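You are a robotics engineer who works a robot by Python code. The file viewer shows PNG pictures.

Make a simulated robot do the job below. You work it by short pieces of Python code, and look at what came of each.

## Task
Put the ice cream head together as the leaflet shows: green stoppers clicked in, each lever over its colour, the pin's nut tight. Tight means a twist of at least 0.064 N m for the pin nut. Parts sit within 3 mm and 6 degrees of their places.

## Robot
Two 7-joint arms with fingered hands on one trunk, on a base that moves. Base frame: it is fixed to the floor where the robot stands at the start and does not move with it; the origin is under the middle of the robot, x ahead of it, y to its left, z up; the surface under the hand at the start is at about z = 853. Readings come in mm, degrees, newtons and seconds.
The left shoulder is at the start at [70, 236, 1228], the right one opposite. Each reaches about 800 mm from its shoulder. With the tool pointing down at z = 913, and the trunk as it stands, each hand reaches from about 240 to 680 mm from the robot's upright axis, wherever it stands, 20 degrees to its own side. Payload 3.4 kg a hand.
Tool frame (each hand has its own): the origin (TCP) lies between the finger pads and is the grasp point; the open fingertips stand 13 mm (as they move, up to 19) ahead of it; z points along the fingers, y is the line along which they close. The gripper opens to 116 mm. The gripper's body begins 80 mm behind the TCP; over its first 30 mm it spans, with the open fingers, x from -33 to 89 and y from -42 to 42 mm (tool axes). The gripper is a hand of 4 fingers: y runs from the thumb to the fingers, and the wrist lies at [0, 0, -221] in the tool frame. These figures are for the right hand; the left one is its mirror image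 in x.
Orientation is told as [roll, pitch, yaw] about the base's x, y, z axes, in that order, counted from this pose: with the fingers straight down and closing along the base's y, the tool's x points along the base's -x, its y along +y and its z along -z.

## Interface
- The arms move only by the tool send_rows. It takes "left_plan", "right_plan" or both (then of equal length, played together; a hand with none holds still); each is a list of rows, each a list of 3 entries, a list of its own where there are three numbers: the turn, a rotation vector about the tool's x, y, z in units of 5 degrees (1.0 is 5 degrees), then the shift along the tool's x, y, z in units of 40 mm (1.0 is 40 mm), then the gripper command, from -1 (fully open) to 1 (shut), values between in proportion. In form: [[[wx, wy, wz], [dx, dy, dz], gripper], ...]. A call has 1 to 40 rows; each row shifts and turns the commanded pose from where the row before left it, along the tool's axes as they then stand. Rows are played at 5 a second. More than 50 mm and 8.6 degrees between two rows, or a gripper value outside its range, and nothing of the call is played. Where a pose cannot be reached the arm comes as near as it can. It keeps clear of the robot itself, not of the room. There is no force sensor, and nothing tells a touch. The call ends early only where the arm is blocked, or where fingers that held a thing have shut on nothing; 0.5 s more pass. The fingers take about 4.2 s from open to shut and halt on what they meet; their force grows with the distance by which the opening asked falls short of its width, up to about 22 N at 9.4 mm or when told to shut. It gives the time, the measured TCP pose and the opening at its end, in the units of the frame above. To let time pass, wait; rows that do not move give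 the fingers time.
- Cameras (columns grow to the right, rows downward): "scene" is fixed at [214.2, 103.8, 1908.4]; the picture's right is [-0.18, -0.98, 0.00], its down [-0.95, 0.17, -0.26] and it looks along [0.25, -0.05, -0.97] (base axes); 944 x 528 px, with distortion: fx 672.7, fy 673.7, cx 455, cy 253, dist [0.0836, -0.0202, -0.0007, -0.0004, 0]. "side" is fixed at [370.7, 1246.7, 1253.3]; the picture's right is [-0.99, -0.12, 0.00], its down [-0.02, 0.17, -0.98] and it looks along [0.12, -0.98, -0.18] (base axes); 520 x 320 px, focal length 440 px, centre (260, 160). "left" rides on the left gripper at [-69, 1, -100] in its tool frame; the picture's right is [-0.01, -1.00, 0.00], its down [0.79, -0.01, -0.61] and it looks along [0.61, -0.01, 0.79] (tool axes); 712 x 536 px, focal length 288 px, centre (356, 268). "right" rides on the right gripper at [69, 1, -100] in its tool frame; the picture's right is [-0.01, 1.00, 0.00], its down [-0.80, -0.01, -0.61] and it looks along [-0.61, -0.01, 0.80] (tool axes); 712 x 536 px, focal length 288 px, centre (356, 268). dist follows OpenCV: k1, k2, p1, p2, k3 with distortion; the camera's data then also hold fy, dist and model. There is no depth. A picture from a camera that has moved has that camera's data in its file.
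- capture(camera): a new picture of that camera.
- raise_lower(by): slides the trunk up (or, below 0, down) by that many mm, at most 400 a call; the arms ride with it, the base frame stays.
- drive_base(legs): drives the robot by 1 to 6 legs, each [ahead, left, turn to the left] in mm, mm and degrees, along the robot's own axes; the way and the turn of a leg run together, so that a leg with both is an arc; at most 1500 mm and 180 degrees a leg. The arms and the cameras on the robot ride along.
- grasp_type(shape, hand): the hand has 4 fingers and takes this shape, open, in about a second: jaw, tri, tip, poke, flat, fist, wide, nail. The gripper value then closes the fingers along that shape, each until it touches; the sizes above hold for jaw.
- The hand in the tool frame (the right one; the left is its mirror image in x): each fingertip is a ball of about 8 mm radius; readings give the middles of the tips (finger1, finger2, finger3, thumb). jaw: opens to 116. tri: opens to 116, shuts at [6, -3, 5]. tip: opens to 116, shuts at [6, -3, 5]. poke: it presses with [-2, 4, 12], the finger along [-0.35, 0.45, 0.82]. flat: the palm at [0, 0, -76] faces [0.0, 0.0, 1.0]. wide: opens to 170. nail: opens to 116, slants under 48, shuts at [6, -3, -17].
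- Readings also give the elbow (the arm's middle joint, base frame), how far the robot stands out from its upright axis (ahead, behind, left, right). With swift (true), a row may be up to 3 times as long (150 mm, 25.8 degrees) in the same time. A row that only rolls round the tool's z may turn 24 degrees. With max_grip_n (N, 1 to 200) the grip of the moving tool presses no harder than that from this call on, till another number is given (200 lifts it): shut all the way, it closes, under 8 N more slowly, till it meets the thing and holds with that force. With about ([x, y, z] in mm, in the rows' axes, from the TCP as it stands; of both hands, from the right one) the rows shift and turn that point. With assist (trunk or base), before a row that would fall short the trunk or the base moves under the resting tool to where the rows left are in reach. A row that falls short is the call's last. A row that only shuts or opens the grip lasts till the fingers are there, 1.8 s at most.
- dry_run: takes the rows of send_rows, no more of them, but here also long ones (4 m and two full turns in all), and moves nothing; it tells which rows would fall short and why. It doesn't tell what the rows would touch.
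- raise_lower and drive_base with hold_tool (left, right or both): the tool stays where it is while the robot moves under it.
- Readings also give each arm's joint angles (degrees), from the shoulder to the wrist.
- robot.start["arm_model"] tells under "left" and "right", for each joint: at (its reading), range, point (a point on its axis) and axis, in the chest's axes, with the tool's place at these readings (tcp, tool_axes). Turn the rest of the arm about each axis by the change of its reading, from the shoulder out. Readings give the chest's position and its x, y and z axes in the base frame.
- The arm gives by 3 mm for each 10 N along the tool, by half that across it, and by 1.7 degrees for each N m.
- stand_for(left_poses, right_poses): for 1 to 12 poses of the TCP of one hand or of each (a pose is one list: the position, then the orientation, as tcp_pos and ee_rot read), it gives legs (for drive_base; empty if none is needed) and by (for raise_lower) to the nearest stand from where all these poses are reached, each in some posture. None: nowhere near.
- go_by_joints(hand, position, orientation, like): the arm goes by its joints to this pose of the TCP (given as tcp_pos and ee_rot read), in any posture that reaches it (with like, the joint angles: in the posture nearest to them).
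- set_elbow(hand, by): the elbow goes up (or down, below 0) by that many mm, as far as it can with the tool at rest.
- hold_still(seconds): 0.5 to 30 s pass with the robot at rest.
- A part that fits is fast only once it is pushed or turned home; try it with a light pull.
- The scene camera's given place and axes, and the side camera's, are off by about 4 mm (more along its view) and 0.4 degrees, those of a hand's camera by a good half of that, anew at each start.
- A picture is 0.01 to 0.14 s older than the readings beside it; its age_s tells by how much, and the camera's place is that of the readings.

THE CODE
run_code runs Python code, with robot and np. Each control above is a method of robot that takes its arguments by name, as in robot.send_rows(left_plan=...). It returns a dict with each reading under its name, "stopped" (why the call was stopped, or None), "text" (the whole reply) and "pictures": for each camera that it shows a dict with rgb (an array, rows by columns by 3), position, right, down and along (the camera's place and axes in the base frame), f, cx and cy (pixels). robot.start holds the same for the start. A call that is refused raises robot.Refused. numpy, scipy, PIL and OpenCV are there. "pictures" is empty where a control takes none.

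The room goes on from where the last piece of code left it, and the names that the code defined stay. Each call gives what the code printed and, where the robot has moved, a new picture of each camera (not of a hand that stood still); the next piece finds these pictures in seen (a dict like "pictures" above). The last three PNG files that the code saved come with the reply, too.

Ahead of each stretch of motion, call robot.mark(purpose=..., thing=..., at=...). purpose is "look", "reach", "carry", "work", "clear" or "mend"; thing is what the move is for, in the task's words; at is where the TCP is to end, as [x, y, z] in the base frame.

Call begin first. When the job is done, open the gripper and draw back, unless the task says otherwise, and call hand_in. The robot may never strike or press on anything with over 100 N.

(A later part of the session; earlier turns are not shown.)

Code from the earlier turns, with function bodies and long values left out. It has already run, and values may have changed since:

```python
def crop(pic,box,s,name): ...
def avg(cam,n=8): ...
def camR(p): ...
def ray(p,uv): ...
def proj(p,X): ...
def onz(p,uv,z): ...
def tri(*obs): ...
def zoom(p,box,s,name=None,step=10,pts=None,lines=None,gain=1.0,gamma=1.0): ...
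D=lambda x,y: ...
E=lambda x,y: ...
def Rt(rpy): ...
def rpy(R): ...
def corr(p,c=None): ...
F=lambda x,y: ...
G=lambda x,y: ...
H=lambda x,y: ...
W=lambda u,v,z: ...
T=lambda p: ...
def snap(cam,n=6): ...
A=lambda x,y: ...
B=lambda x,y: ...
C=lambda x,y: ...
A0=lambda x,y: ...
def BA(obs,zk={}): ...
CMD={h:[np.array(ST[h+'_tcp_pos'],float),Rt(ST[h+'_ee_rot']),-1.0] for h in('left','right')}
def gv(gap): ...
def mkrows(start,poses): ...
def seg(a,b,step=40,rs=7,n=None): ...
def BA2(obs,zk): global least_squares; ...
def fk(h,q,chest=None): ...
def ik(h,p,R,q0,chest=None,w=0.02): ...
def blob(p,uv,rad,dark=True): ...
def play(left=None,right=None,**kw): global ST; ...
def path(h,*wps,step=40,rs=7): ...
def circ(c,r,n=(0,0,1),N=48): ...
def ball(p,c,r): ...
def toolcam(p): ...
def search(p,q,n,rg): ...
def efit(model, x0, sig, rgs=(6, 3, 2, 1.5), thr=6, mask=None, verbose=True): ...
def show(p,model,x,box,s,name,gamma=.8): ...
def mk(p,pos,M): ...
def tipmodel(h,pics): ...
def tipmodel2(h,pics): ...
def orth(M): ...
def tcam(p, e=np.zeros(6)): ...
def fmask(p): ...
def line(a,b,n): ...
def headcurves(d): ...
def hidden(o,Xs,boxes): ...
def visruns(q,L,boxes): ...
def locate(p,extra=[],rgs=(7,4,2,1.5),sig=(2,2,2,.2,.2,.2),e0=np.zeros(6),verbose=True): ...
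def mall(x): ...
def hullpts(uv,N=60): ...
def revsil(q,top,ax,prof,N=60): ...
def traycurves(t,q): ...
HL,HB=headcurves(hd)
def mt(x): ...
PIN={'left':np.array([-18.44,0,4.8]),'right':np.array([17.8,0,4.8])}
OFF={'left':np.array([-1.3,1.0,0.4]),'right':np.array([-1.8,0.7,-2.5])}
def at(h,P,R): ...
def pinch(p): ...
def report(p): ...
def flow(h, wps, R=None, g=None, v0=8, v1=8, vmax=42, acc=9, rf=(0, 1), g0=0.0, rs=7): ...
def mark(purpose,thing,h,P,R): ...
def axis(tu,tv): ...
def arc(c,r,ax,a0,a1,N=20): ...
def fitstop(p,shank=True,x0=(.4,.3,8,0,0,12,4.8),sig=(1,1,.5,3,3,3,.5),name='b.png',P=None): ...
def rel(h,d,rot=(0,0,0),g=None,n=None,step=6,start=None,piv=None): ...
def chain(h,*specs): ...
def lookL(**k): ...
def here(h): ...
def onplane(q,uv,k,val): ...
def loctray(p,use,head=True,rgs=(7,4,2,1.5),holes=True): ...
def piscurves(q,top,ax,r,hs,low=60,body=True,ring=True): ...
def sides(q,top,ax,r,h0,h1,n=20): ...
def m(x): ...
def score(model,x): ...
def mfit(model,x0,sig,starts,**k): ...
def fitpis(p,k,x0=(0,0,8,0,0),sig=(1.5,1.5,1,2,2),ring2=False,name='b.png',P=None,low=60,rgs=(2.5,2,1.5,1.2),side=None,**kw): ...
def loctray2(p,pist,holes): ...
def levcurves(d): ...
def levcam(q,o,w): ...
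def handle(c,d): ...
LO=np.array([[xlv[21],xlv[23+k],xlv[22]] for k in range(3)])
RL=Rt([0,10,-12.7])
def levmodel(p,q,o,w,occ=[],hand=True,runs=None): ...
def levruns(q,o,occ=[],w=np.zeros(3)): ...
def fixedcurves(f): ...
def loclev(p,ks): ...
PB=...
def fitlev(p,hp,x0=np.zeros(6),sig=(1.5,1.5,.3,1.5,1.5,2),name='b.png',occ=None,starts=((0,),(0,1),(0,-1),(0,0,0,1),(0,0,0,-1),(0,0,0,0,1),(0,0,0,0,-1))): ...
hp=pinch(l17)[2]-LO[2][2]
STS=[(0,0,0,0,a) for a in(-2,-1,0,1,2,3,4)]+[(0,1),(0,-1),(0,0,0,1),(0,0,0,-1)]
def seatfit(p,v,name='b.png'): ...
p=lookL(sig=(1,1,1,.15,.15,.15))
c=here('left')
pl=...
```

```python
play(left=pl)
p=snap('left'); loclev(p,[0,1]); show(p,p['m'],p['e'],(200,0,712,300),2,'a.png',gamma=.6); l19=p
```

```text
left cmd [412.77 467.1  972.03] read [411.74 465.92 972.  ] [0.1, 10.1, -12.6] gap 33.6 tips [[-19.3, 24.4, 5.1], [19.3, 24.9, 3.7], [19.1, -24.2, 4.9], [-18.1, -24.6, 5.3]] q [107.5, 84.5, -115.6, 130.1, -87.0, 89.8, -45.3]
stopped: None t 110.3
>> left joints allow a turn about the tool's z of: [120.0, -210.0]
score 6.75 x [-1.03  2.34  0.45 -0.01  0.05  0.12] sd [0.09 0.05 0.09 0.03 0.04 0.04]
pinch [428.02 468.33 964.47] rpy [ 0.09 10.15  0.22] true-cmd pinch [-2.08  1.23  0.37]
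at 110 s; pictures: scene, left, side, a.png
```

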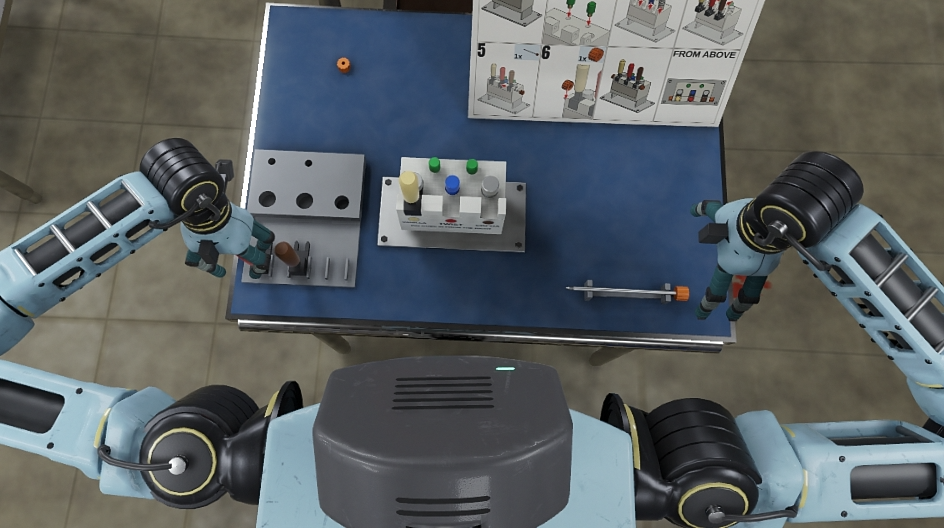

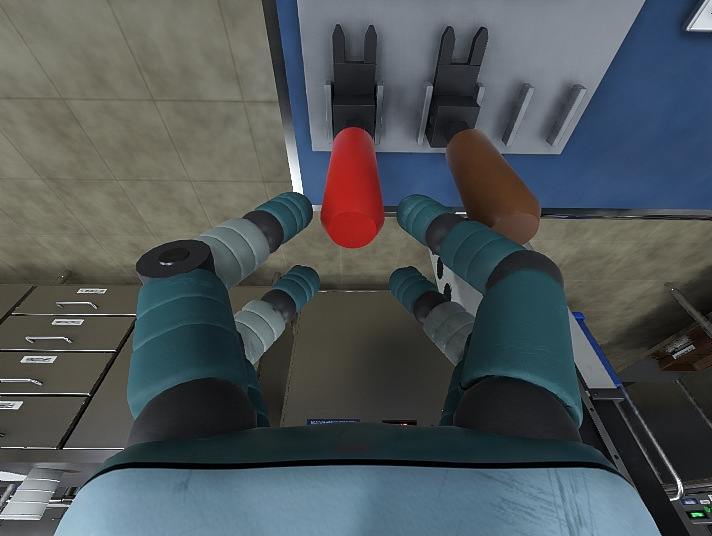

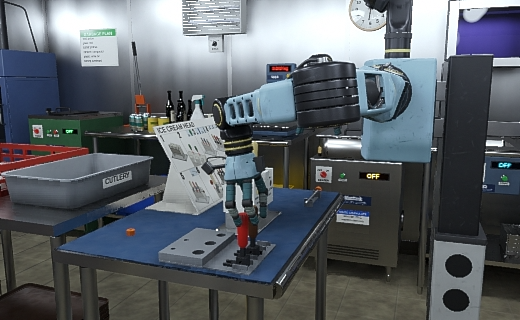

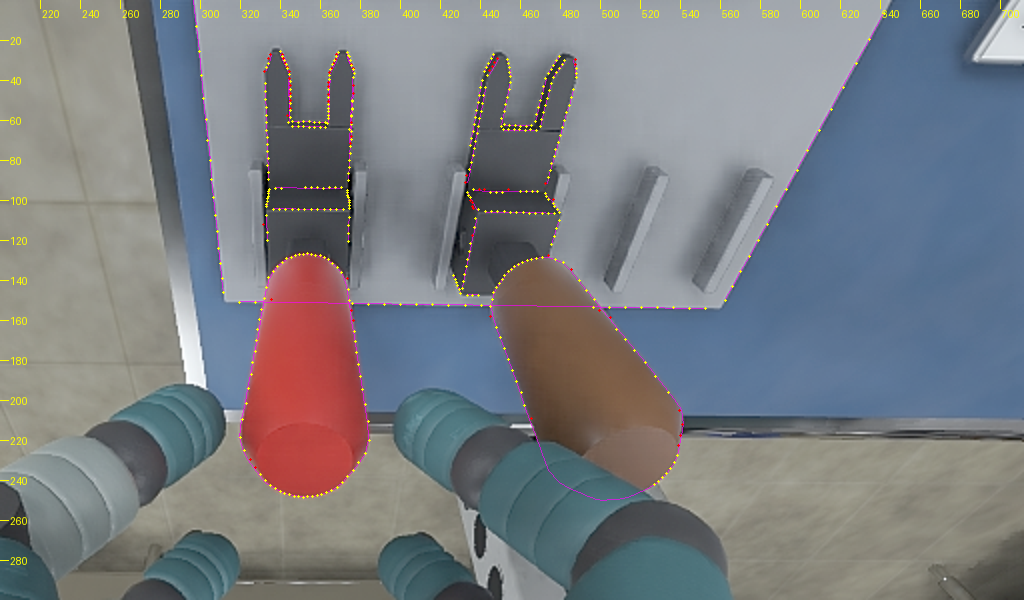

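```python
play(left=chain('left',dict(d=(.6,1.0,0),g=gv(30),n=1),dict(d=(0,0,0),g=1.0,n=2)))
p=snap('left'); loclev(p,[1]); hp=pinch(p)[2]-LO[0][2]; xg=fitlev(p,hp,name='a.png',starts=STS)
mark('carry','red lever','left',(498.6,169.4,990+hp),RL)
OFF['left']=np.array([-0.2,0.6,0.6]); c=here('left')
pl=flow('left',[(c[0],c[1],1080),(c[0],c[1]-8,1115),(431,330,1105),(432,168.5,1095),(438,168.5,994+hp)],v0=6)
print(np.array([T(a+b@PIN['left']) for a,b,_ in pl]))
play(left=pl)
p=lookL(sig=(1,1,1,.12,.12,.12)); x=fitlev(p,hp,xg,starts=STS+[(0,0,0,0,0,3),(0,0,0,0,0,-3)])
```

```text
left cmd [413.37 468.1  972.03] read [413.17 466.86 972.5 ] [0.1, 10.1, -12.6] gap 14.3 tips [[-18.9, 17.0, 3.9], [19.0, 4.2, 4.1], [19.5, -7.5, 3.4], [-19.2, -17.3, 4.5]] q [107.4, 84.5, -115.5, 129.9, -87.0, 89.8, -45.5]
stopped: None t 113.0
>> left joints allow a turn about the tool's z of: [120.0, -210.0]
score 6.88 x [-1.53  1.69 -0.14  0.1   0.05  0.06] sd [0.14 0.1  0.12 0.04 0.06 0.07]
pinch [428.95 468.62 964.39] rpy [ 0.2  10.15  0.18] true-cmd pinch [-1.75  0.52  0.29]
score 6.59 x [-1.54  0.23  0.39 -0.49  0.31  0.35] sd [0.22 0.07 0.22 0.08 0.11 0.22]
hole [426.89 468.03 869.57] fork tip [470.42 468.19 856.33]
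[[ 430.7   468.1   970.08]
 [ 430.7   468.1   982.05]
 [ 430.7   468.1  1000.97]
 [ 430.7   468.02 1027.39]
 [ 430.7   467.44 1061.61]
 [ 430.71  460.89 1102.29]
 [ 430.85  420.58 1110.53]
 [ 431.01  378.77 1108.19]
 [ 431.2   337.   1105.19]
 [ 431.43  295.21 1102.37]
 [ 431.66  255.2  1099.81]
 [ 431.95  223.17 1097.74]
 [ 432.44  198.88 1095.9 ]
 [ 433.15  181.99 1094.28]
 [ 434.2   171.94 1092.7 ]
 [ 438.2   167.9  1088.61]]
left cmd [ 420.87  167.9  1096.54] read [ 421.39  164.77 1097.4 ] [0.1, 10.1, -12.6] gap 13.2 tips [[-18.9, 17.0, 3.9], [19.0, 4.2, 4.1], [19.5, -7.5, 3.4], [-19.5, -18.7, 4.1]] q [119.1, 21.4, -101.5, 110.5, -54.5, 82.1, -7.6]
stopped: None t 117.2
>> left joints allow a turn about the tool's z of: [170.0, -230.0]
n 25 / 28 med 0.1 x [-1.24  1.7   0.03  0.    0.11  0.03] sd [0.22 1.   0.99 0.12 0.12 0.06]
pinch [ 437.45  166.52 1089.44] rpy [ 0.1  10.21  0.13] true-cmd pinch [-0.75 -1.38  0.82]
score 6.16 x [-1.29 -0.11  0.46  0.45  0.86 -0.15] sd [0.22 0.07 0.23 0.08 0.12 0.19]
hole [434.73 167.16 994.7 ] fork tip [478.13 167.15 981.05]
at 117 s; pictures: scene, left, side, a.png, b.png
```

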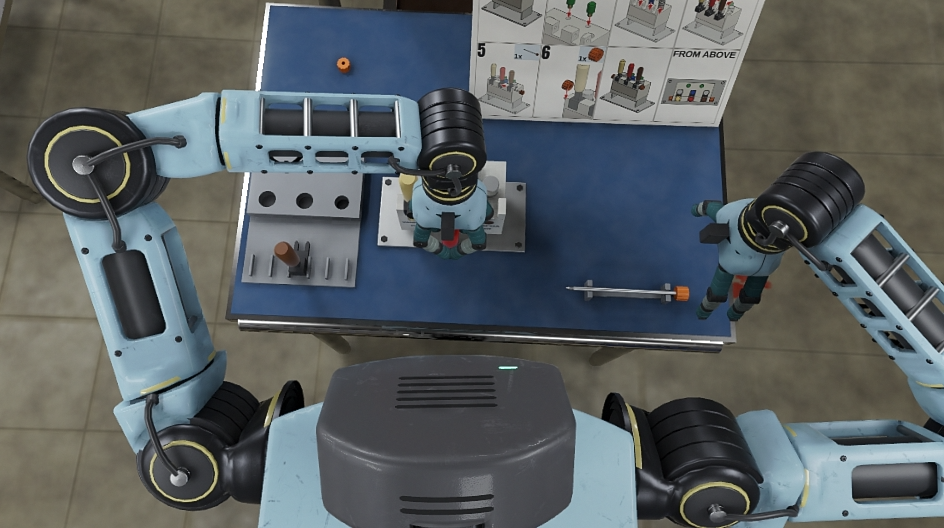

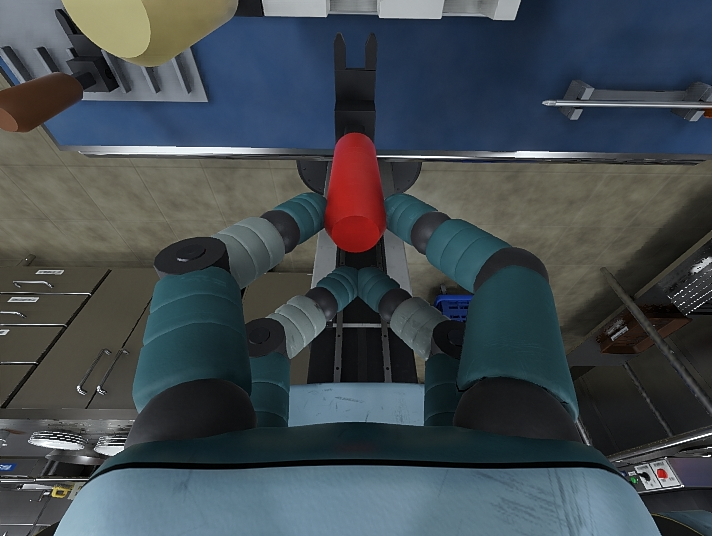

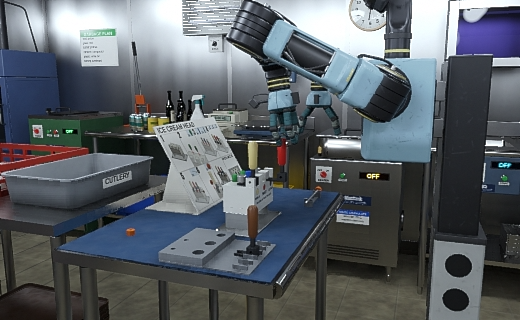

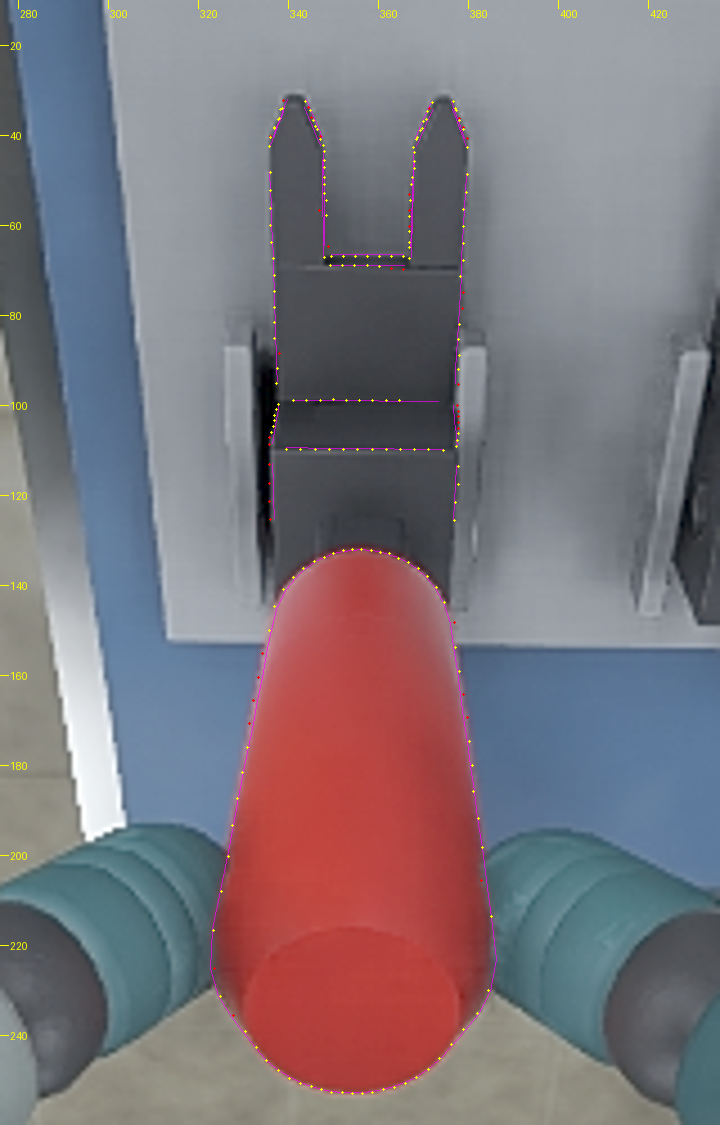

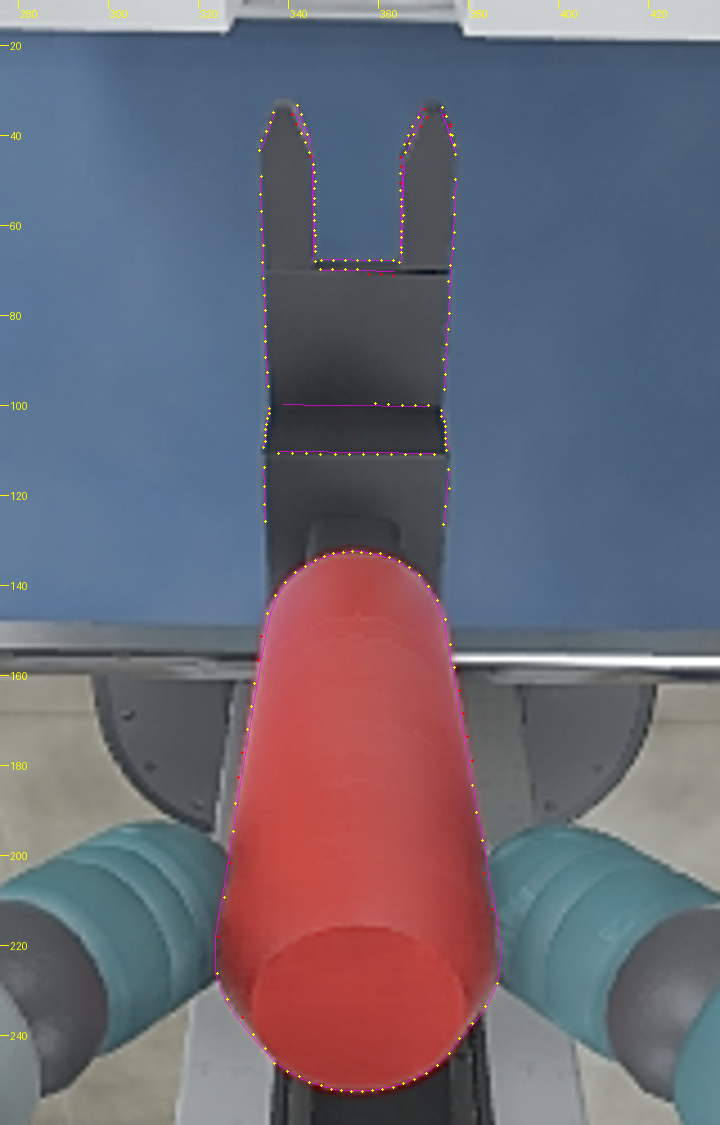

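```python
q=tcam(p,p['e']); a,b=onz(q,(326.4,17.3),1001),onz(q,(380,18.5),1001); print(a,b)
dv=(a[1]+b[1])/2-(pinch(p)[1]+x[1]); print('dv',dv)
assert abs(dv)<4
play(left=chain('left',dict(d=(4,dv,0),rot=(-.45,-.85,.15),n=2),dict(d=(33.5,0,-1.0),n=6)))
VB=[(np.array([486,211.9,1020.]),np.array([511,236.9,1097.]))]
p=lookL(sig=(1,1,1,.15,.15,.15),extra=VB+PB); x=fitlev(p,hp,(*x[:3],0,0,0),starts=STS)
```

```text
[ 486.55  181.35 1001.  ] [ 486.44  155.47 1001.  ]
dv 1.9999945255523244
left cmd [ 458.26  169.92 1095.28] read [ 459.62  168.88 1094.7 ] [-0.4, 9.2, -12.7] gap 13.2 tips [[-18.9, 17.0, 3.9], [19.0, 4.2, 4.1], [19.5, -7.5, 3.4], [-19.5, -18.7, 4.1]] q [117.3, 21.2, -102.5, 104.4, -56.9, 83.6, -12.8]
stopped: None t 119.4
>> left joints allow a turn about the tool's z of: [170.0, -230.0]
n 136 / 137 med 0.16 x [-2.25  2.04 -0.21 -0.02  0.17 -0.  ] sd [0.23 0.2  0.19 0.11 0.13 0.06]
pinch [ 474.78  170.88 1086.75] rpy [-0.42  9.37 -0.01] true-cmd pinch [-0.92  0.98 -0.87]
score 7.06 x [-1.15 -0.25  0.6  -0.35  1.   -0.27] sd [0.22 0.08 0.24 0.09 0.11 0.2 ]
hole [471.96 170.05 992.15] fork tip [515.32 169.76 978.39]
at 119 s; pictures: scene, left, side, b.png
```

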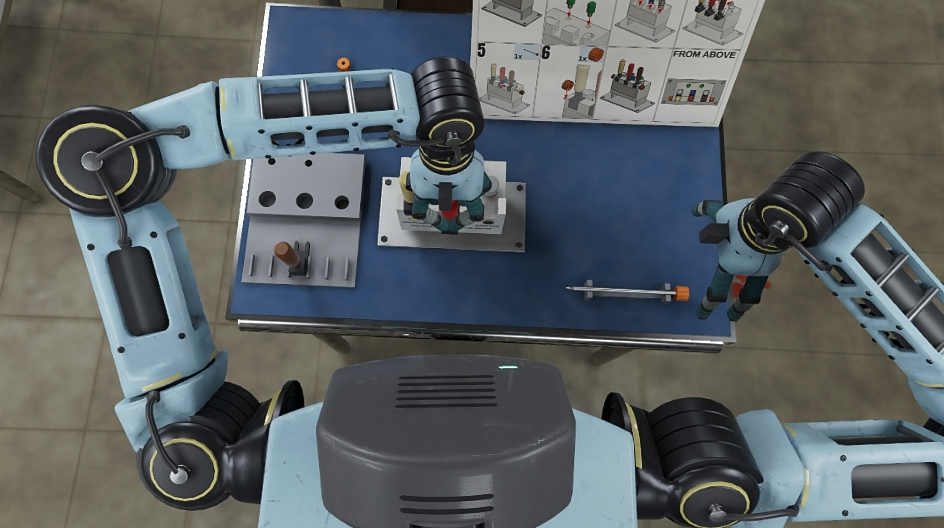

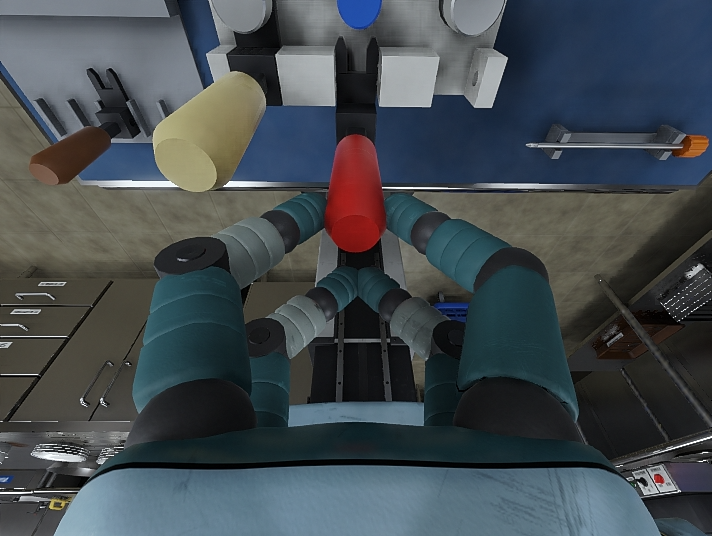

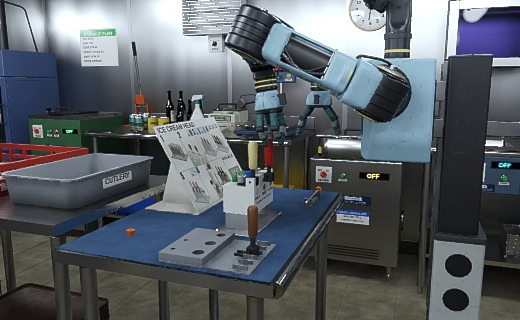

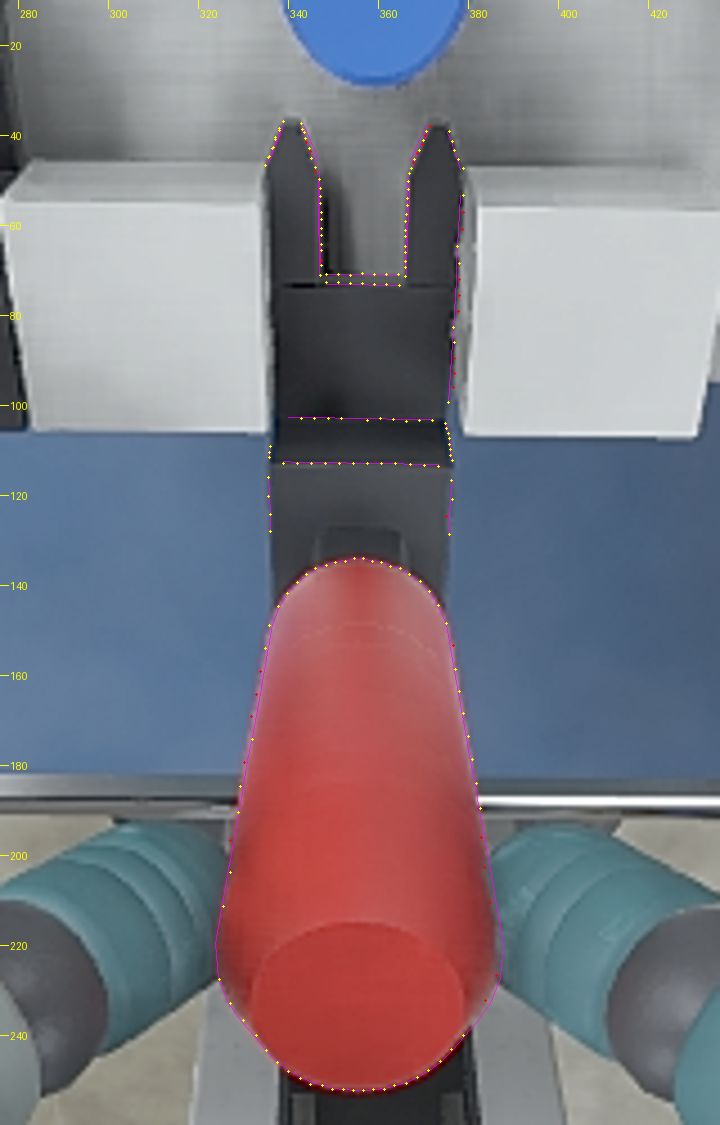

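```python
play(left=chain('left',dict(d=(1.5,-1.2,-.3),rot=(0,-.3,.1),n=1),dict(d=(4.5,0,-.6),n=1),dict(d=(12,0,0),n=3)))
p=lookL(sig=(1,1,1,.15,.15,.15),extra=VB+PB); x=fitlev(p,hp,(*x[:3],0,0,0),starts=STS)
```

```text
left cmd [ 476.22  168.69 1094.29] read [ 475.84  168.33 1093.6 ] [-0.4, 9.2, -12.7] gap 13.2 tips [[-18.9, 17.0, 3.9], [19.0, 4.2, 4.1], [19.5, -7.5, 3.4], [-19.5, -18.7, 4.1]] q [116.3, 20.0, -102.8, 100.3, -57.4, 84.7, -15.3]
stopped: None t 120.8
>> left joints allow a turn about the tool's z of: [160.0, -220.0]
n 162 / 166 med 0.17 x [-1.68  1.25  0.36 -0.    0.2   0.06] sd [0.23 0.2  0.16 0.1  0.13 0.06]
pinch [ 491.56  169.57 1086.21] rpy [-0.4   9.4   0.06] true-cmd pinch [-2.14  0.87 -0.5 ]
score 7.54 x [-1.02 -0.21  0.71  0.2   1.02 -0.4 ] sd [0.23 0.07 0.24 0.1  0.13 0.39]
hole [488.85 169.69 991.72] fork tip [532.21 169.43 977.95]
at 121 s; pictures: scene, left, side, b.png
```

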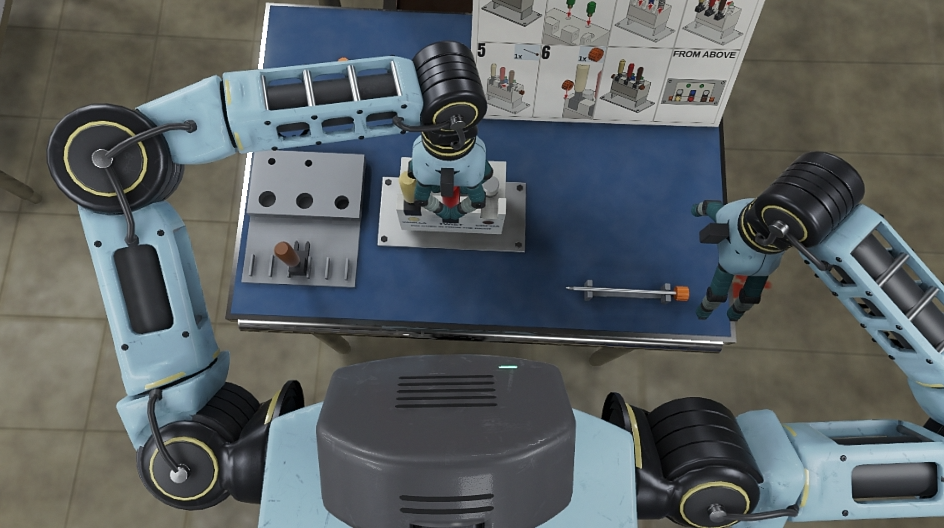

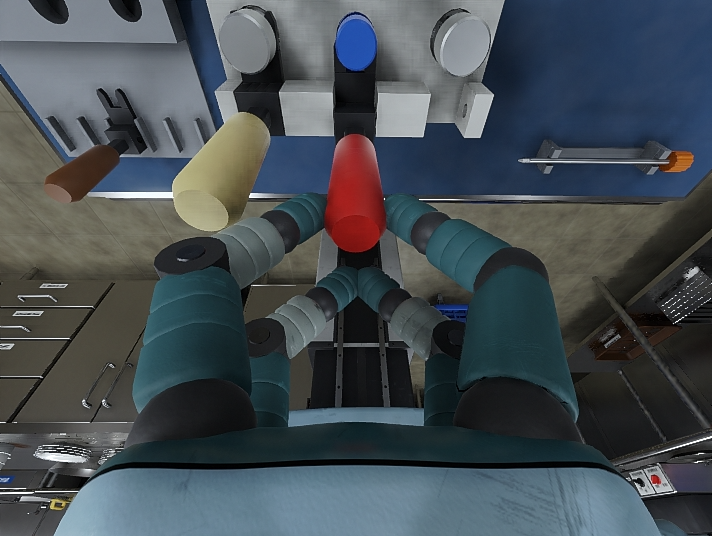

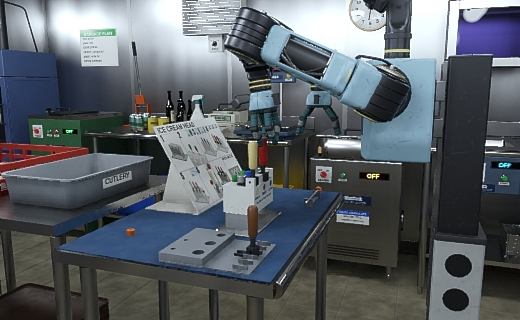

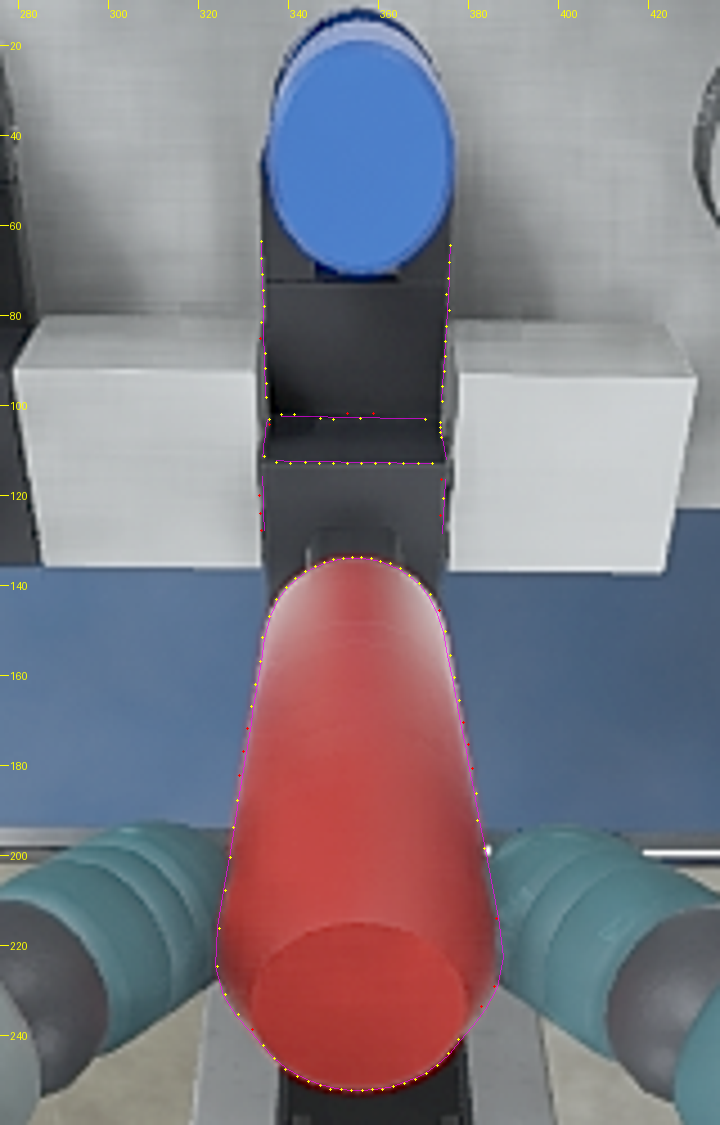

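```python
play(left=chain('left',dict(d=(9.2,-.1,-.3),rot=(0,-.4,0),n=3),dict(d=(0,0,-.9),n=1)))
p=lookL(sig=(1,1,1,.15,.15,.15),extra=VB+PB); x=fitlev(p,hp,(*x[:3],0,0,0),starts=STS)
```

```text
left cmd [ 485.37  168.59 1092.97] read [ 485.46  167.93 1093.2 ] [-0.4, 8.7, -12.7] gap 13.2 tips [[-18.9, 17.0, 3.9], [19.0, 4.2, 4.1], [19.5, -7.5, 3.4], [-19.5, -18.7, 4.1]] q [115.8, 19.4, -103.0, 98.4, -58.0, 85.0, -16.5]
stopped: None t 122.0
>> left joints allow a turn about the tool's z of: [160.0, -220.0]
n 151 / 155 med 0.15 x [-1.6   1.6  -0.16  0.05  0.21  0.07] sd [0.24 0.21 0.16 0.1  0.13 0.06]
pinch [ 501.34  169.53 1085.44] rpy [-0.35  8.91  0.08] true-cmd pinch [-1.56  0.93 -0.07]
score 7.71 x [-0.93 -0.3   0.86  0.37  0.75 -0.44] sd [0.22 0.07 0.24 0.09 0.12 0.23]
hole [499.16 169.85 991.09] fork tip [542.58 169.6  977.52]
at 122 s; pictures: scene, left, side, b.png
```

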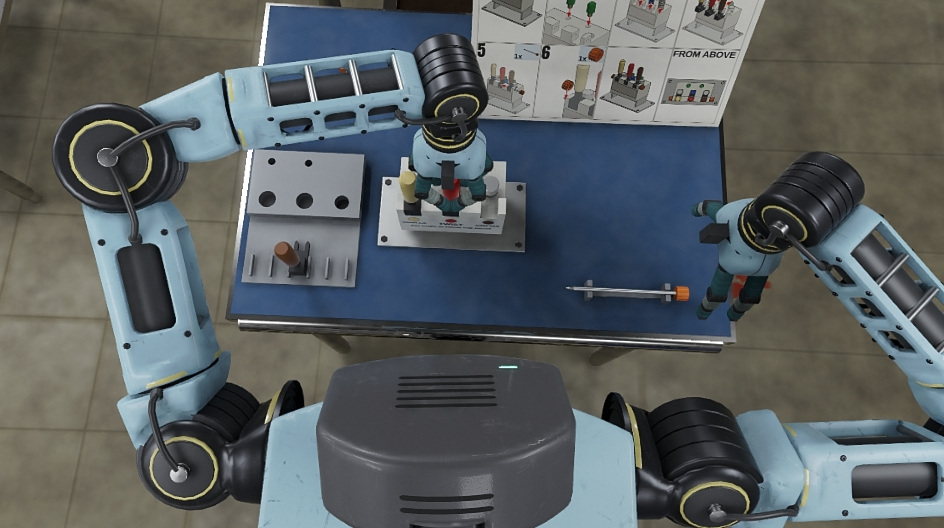

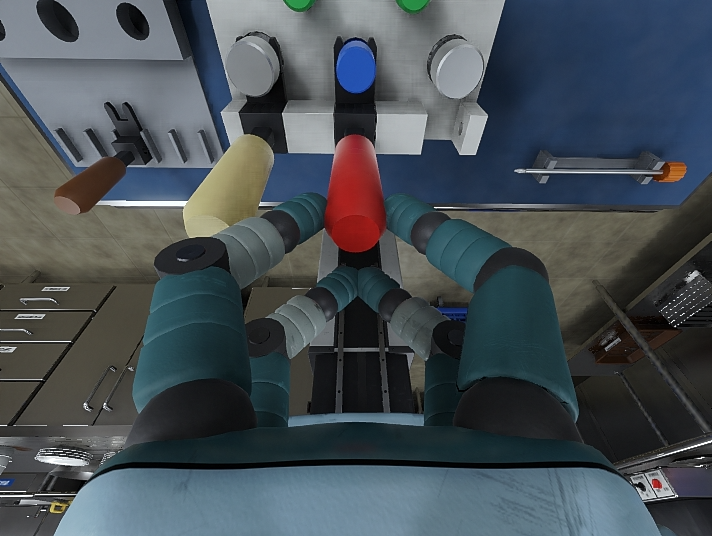

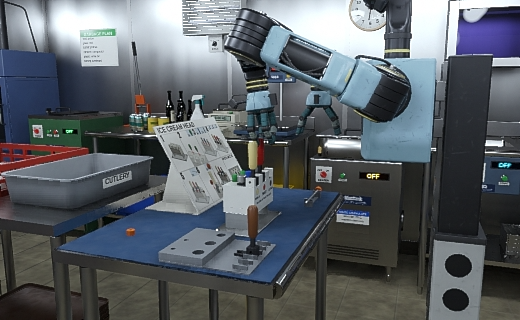

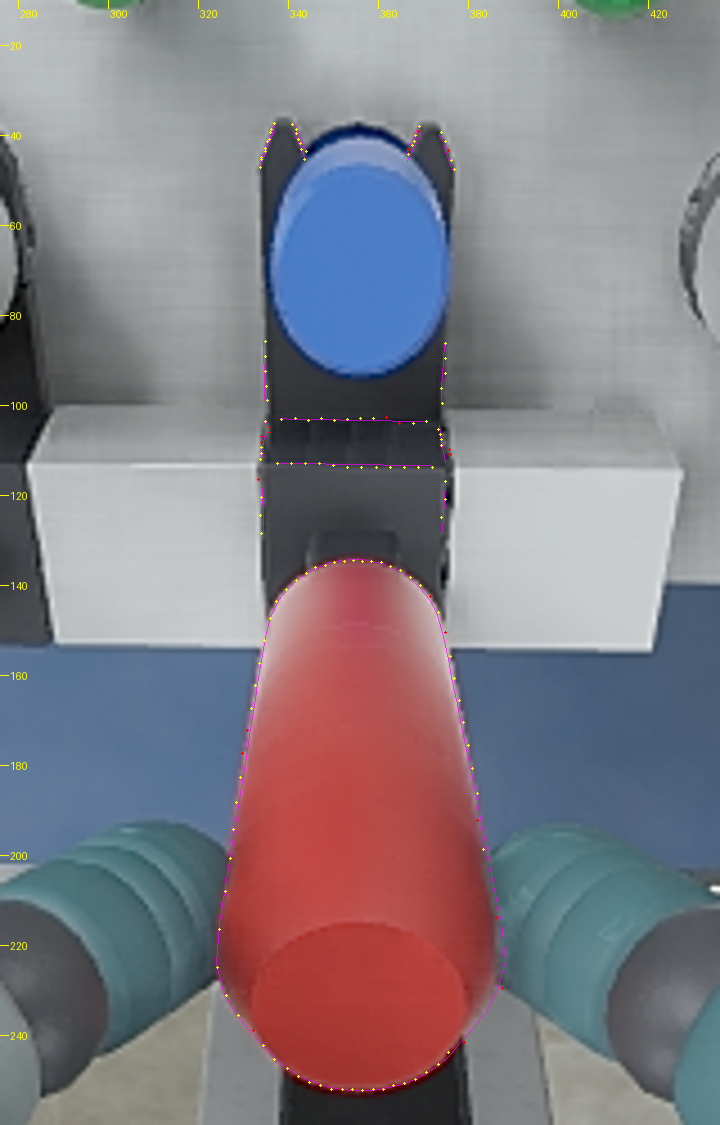

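```python
play(left=chain('left',dict(d=(-.5,-.3,-.8),n=1)))
mark('clear','red lever','left',(501,169,1085),RL)
play(left=chain('left',dict(d=(0,0,0),g=gv(30.5),n=1)))
p=lookL(sig=(1,1,1,.15,.15,.15),extra=VB+PB); seatfit(p,169.4); seatfit(p,224.4,'a.png');
```

```text
left cmd [ 484.87  168.29 1092.17] read [ 485.4   167.72 1092.7 ] [-0.4, 8.6, -12.7] gap 13.2 tips [[-18.9, 17.0, 3.9], [19.0, 4.2, 4.1], [19.5, -7.5, 3.4], [-19.5, -18.7, 4.1]] q [115.8, 19.4, -103.0, 98.4, -58.1, 85.0, -16.5]
stopped: None t 122.4
>> left joints allow a turn about the tool's z of: [160.0, -220.0]
left cmd [ 484.87  168.29 1092.17] read [ 487.3   167.02 1093.9 ] [-0.4, 8.6, -12.7] gap 31.5 tips [[-19.2, 24.5, 3.6], [18.9, 22.7, 4.8], [18.8, -23.3, 5.1], [-19.8, -23.1, 3.9]] q [115.8, 19.3, -103.1, 98.4, -58.1, 84.9, -16.5]
stopped: None t 123.7
>> left joints allow a turn about the tool's z of: [160.0, -220.0]
n 151 / 167 med 0.18 x [-3.13  2.11 -1.71  0.07  0.31  0.08] sd [0.24 0.2  0.15 0.1  0.13 0.06]
pinch [ 501.64  169.13 1084.59] rpy [-0.33  8.91  0.09] true-cmd pinch [-0.76  0.83 -0.12]
score 7.97 x [ 0.93 -0.58 -0.11 -0.09  0.55  0.96] sd [0.09 0.11 0.24 0.09 0.12 0.28]
score 6.75 x [ 0.18  0.23  0.1   0.74  0.41 -1.1 ] sd [0.09 0.11 0.24 0.11 0.12 0.25]
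at 124 s; pictures: scene, left, side, b.png, a.png
```

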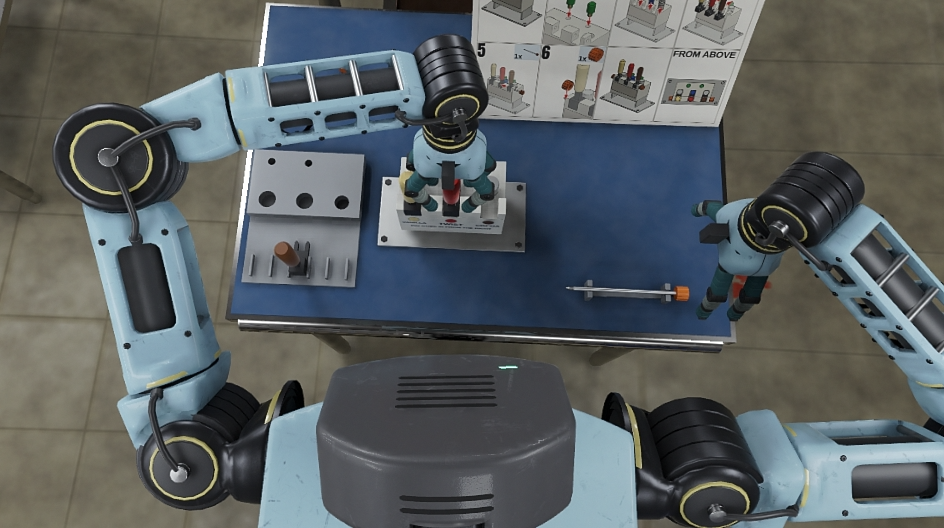

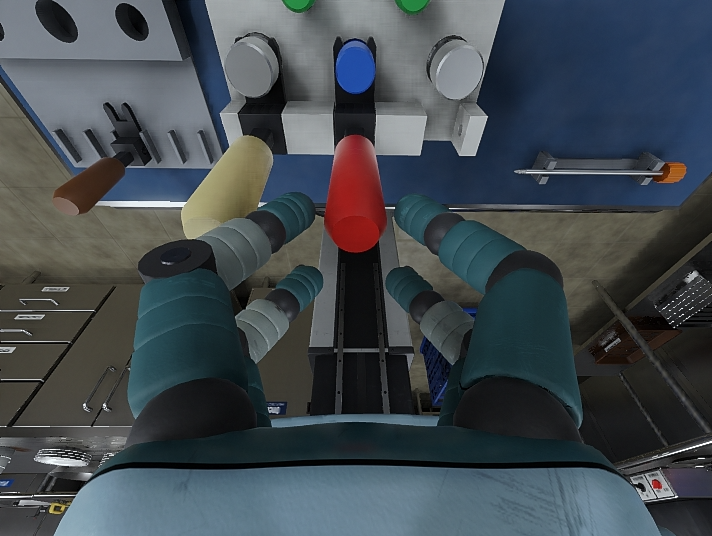

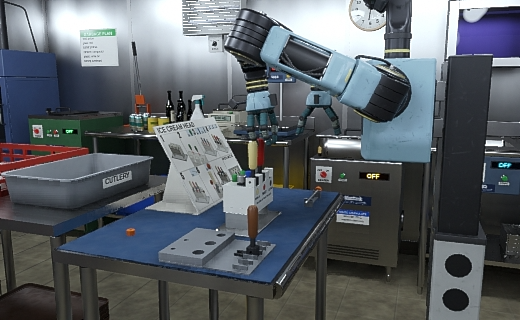

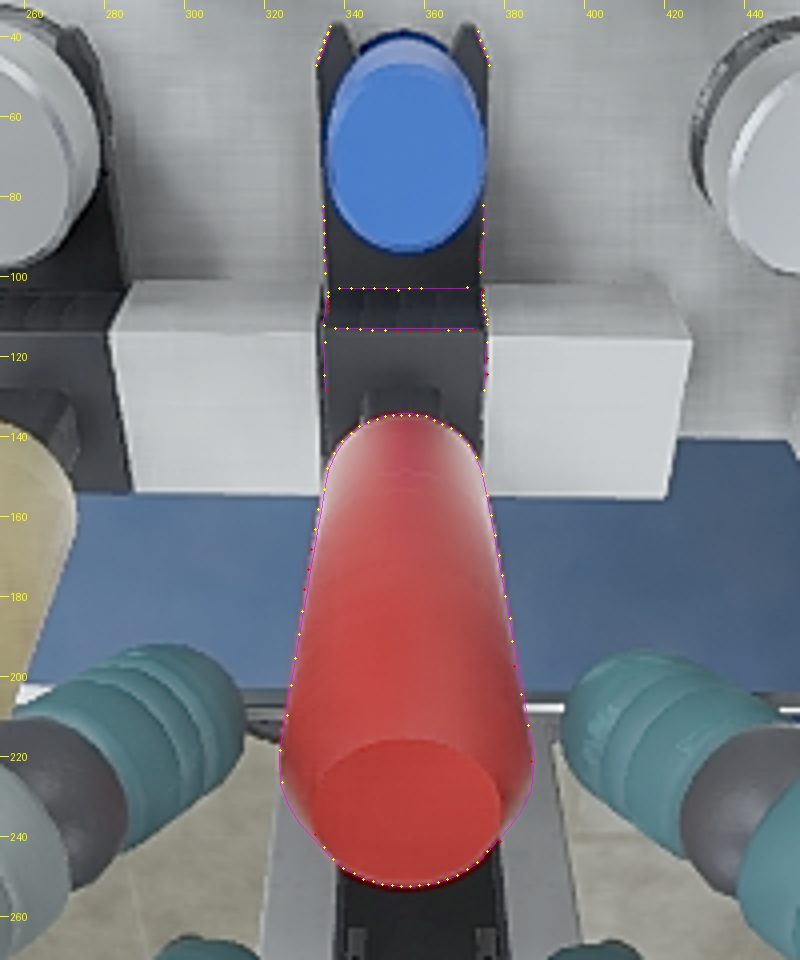

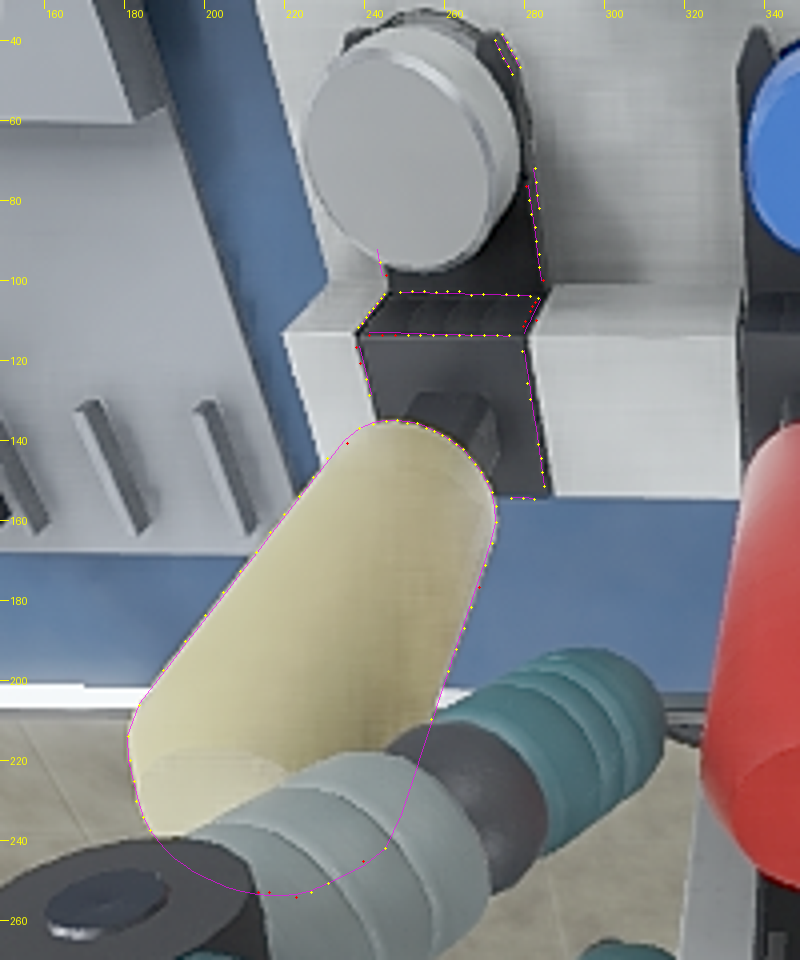

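```python
mark('reach','brown lever','left',(428.5,409.5,964.5),RL)
OFF['left']=np.array([-1.6,1.6,0.4]); c=here('left')
pl=flow('left',[(c[0],c[1],1135),(485,270,1135),(428.3,409.5,1050),(428.3,409.5,1000),(428.3,409.5,964.8)],R=RL,g=gv(35),g0=.15,rf=(.15,.7),v1=6)
print(np.array([T(a+b@PIN['left']) for a,b,_ in pl]))
play(left=pl)
p=snap('left'); loclev(p,[1]); show(p,p['m'],p['e'],(150,0,662,300),2,'a.png',gamma=.6); l20=p
```

```text
[[ 502.4   168.3  1092.69]
 [ 502.35  168.63 1107.07]
 [ 501.01  177.11 1126.07]
 [ 496.69  204.5  1134.06]
 [ 490.15  240.87 1132.65]
 [ 479.5   279.76 1121.59]
 [ 466.94  315.99 1104.81]
 [ 453.39  350.1  1084.64]
 [ 440.3   382.3  1061.33]
 [ 431.19  404.73 1036.14]
 [ 429.9   407.9  1009.48]
 [ 429.9   407.9   989.71]
 [ 429.9   407.9   976.98]
 [ 429.9   407.9   970.38]
 [ 429.9   407.9   964.4 ]]
left cmd [412.57 407.9  972.33] read [413.12 408.41 973.7 ] [0.1, 9.9, -12.8] gap 35.2 tips [[-19.7, 26.8, 4.8], [18.4, 24.9, 5.3], [18.8, -25.5, 4.9], [-19.0, -24.9, 4.4]] q [111.8, 72.8, -120.7, 132.4, -83.5, 84.1, -33.8]
stopped: None t 128.1
>> left joints allow a turn about the tool's z of: [130.0, -200.0]
score 7.26 x [-2.31  0.96 -0.75 -0.05  0.06  0.07] sd [0.13 0.06 0.14 0.04 0.06 0.07]
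pinch [428.14 409.37 965.04] rpy [ 0.05  9.96 -0.04] true-cmd pinch [-1.76  1.47  0.64]
at 128 s; pictures: scene, left, side, a.png
```

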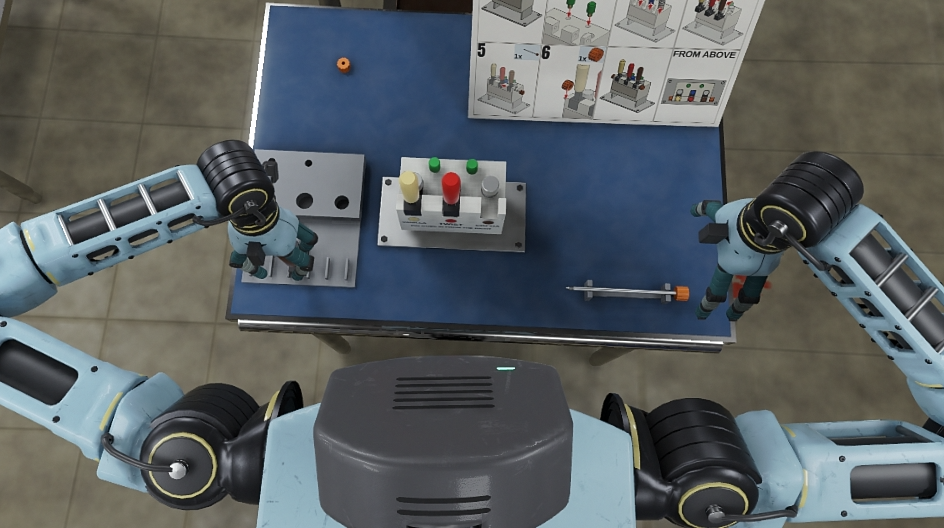

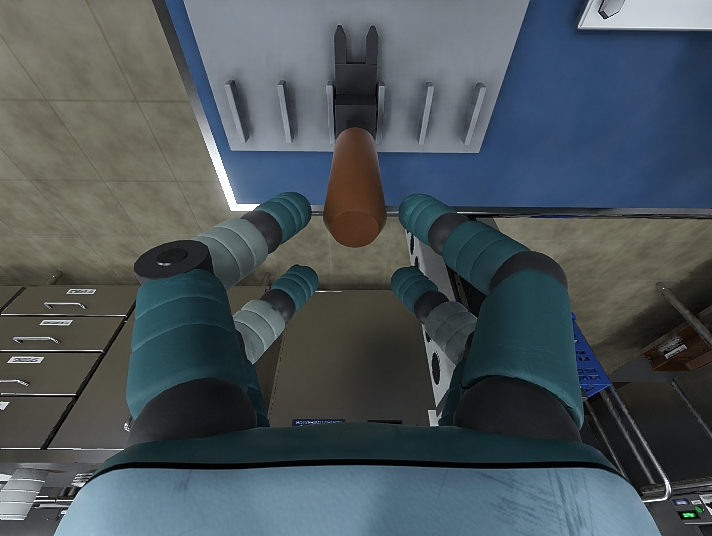

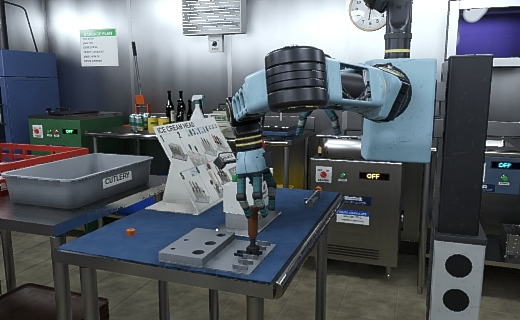

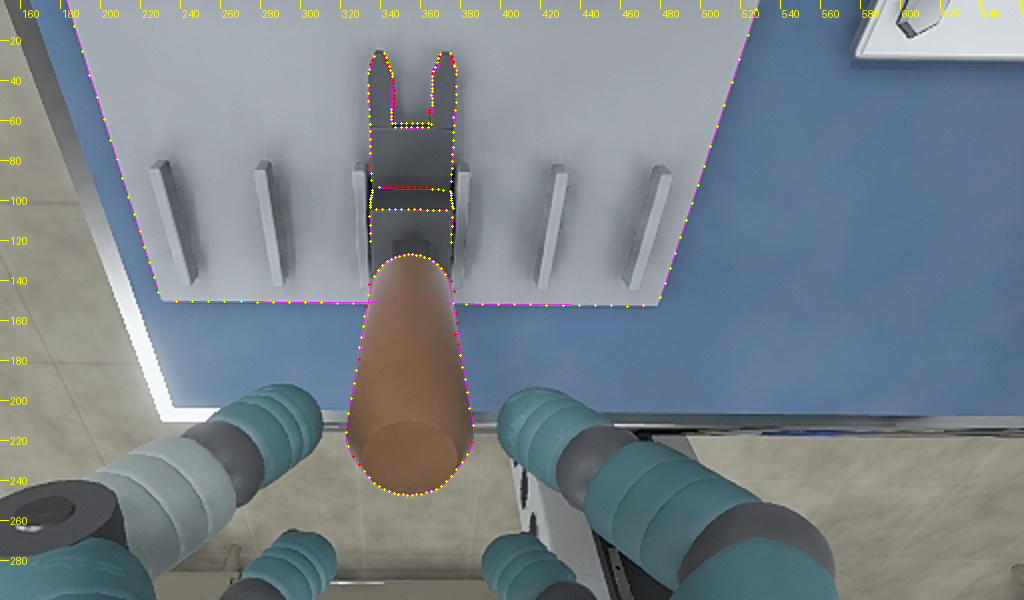

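```python
play(left=chain('left',dict(d=(0,0,0),g=1.0,n=2)))
p=snap('left'); loclev(p,[]); hp=pinch(l20)[2]-LO[0][2]; xg=fitlev(p,hp,name='a.png',starts=STS)
mark('carry','brown lever','left',(498.6,114.4,990+hp),RL)
OFF['left']=np.array([-0.8,0.0,0.4]); c=here('left')
pl=flow('left',[(c[0],c[1],1030),(430,330,1100),(431,114.4,1097),(440,114.4,994+hp)],v0=6)
play(left=pl)
VB+=[(np.array([486,156.9,1020.]),np.array([511,181.9,1097.]))]
p=lookL(sig=(1,1,1,.12,.12,.12),extra=VB); x=fitlev(p,hp,xg,starts=STS+[(0,0,0,0,0,3),(0,0,0,0,0,-3)])
```

```text
left cmd [412.57 407.9  972.33] read [412.98 408.59 973.2 ] [0.1, 9.9, -12.8] gap 13.0 tips [[-19.3, 17.8, 3.7], [18.2, 5.4, 4.8], [19.3, -6.1, 5.5], [-18.8, -17.8, 3.5]] q [111.8, 72.8, -120.7, 132.4, -83.6, 84.0, -33.7]
stopped: None t 130.8
>> left joints allow a turn about the tool's z of: [130.0, -200.0]
score 10.29 x [-1.85  1.07 -0.68 -0.01  0.18  0.06] sd [0.29 0.29 0.17 0.11 0.11 0.07]
pinch [428.44 409.65 964.57] rpy [ 0.09 10.08 -0.04] true-cmd pinch [-1.46  1.75  0.17]
score 6.34 x [ 0.22 -0.39  0.23 -0.39  0.12  0.08] sd [0.21 0.06 0.22 0.08 0.1  0.21]
hole [428.46 408.61 868.93] fork tip [472.03 408.59 855.84]
left cmd [ 423.47  114.4  1097.39] read [ 422.88  113.55 1098.6 ] [0.1, 9.9, -12.8] gap 12.2 tips [[-19.3, 17.8, 3.7], [18.2, 5.4, 4.8], [19.3, -6.1, 5.5], [-17.6, -18.4, 4.4]] q [117.7, 10.8, -99.8, 101.3, -53.9, 82.1, -5.9]
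stopped: None t 135.1
>> left joints allow a turn about the tool's z of: [170.0, -220.0]
n 16 / 17 med 0.11 x [-1.31  1.26  0.09 -0.01  0.11  0.03] sd [0.23 0.33 0.99 0.12 0.12 0.1 ]
pinch [ 438.89  114.79 1090.76] rpy [ 0.09 10.01 -0.07] true-cmd pinch [-1.91  0.39  1.3 ]
score 5.71 x [ 0.92 -0.69  0.32  0.24  0.46  0.1 ] sd [0.21 0.06 0.22 0.07 0.11 0.19]
hole [439.05 114.5  995.22] fork tip [482.54 114.63 981.88]
at 135 s; pictures: scene, left, side, a.png, b.png
```

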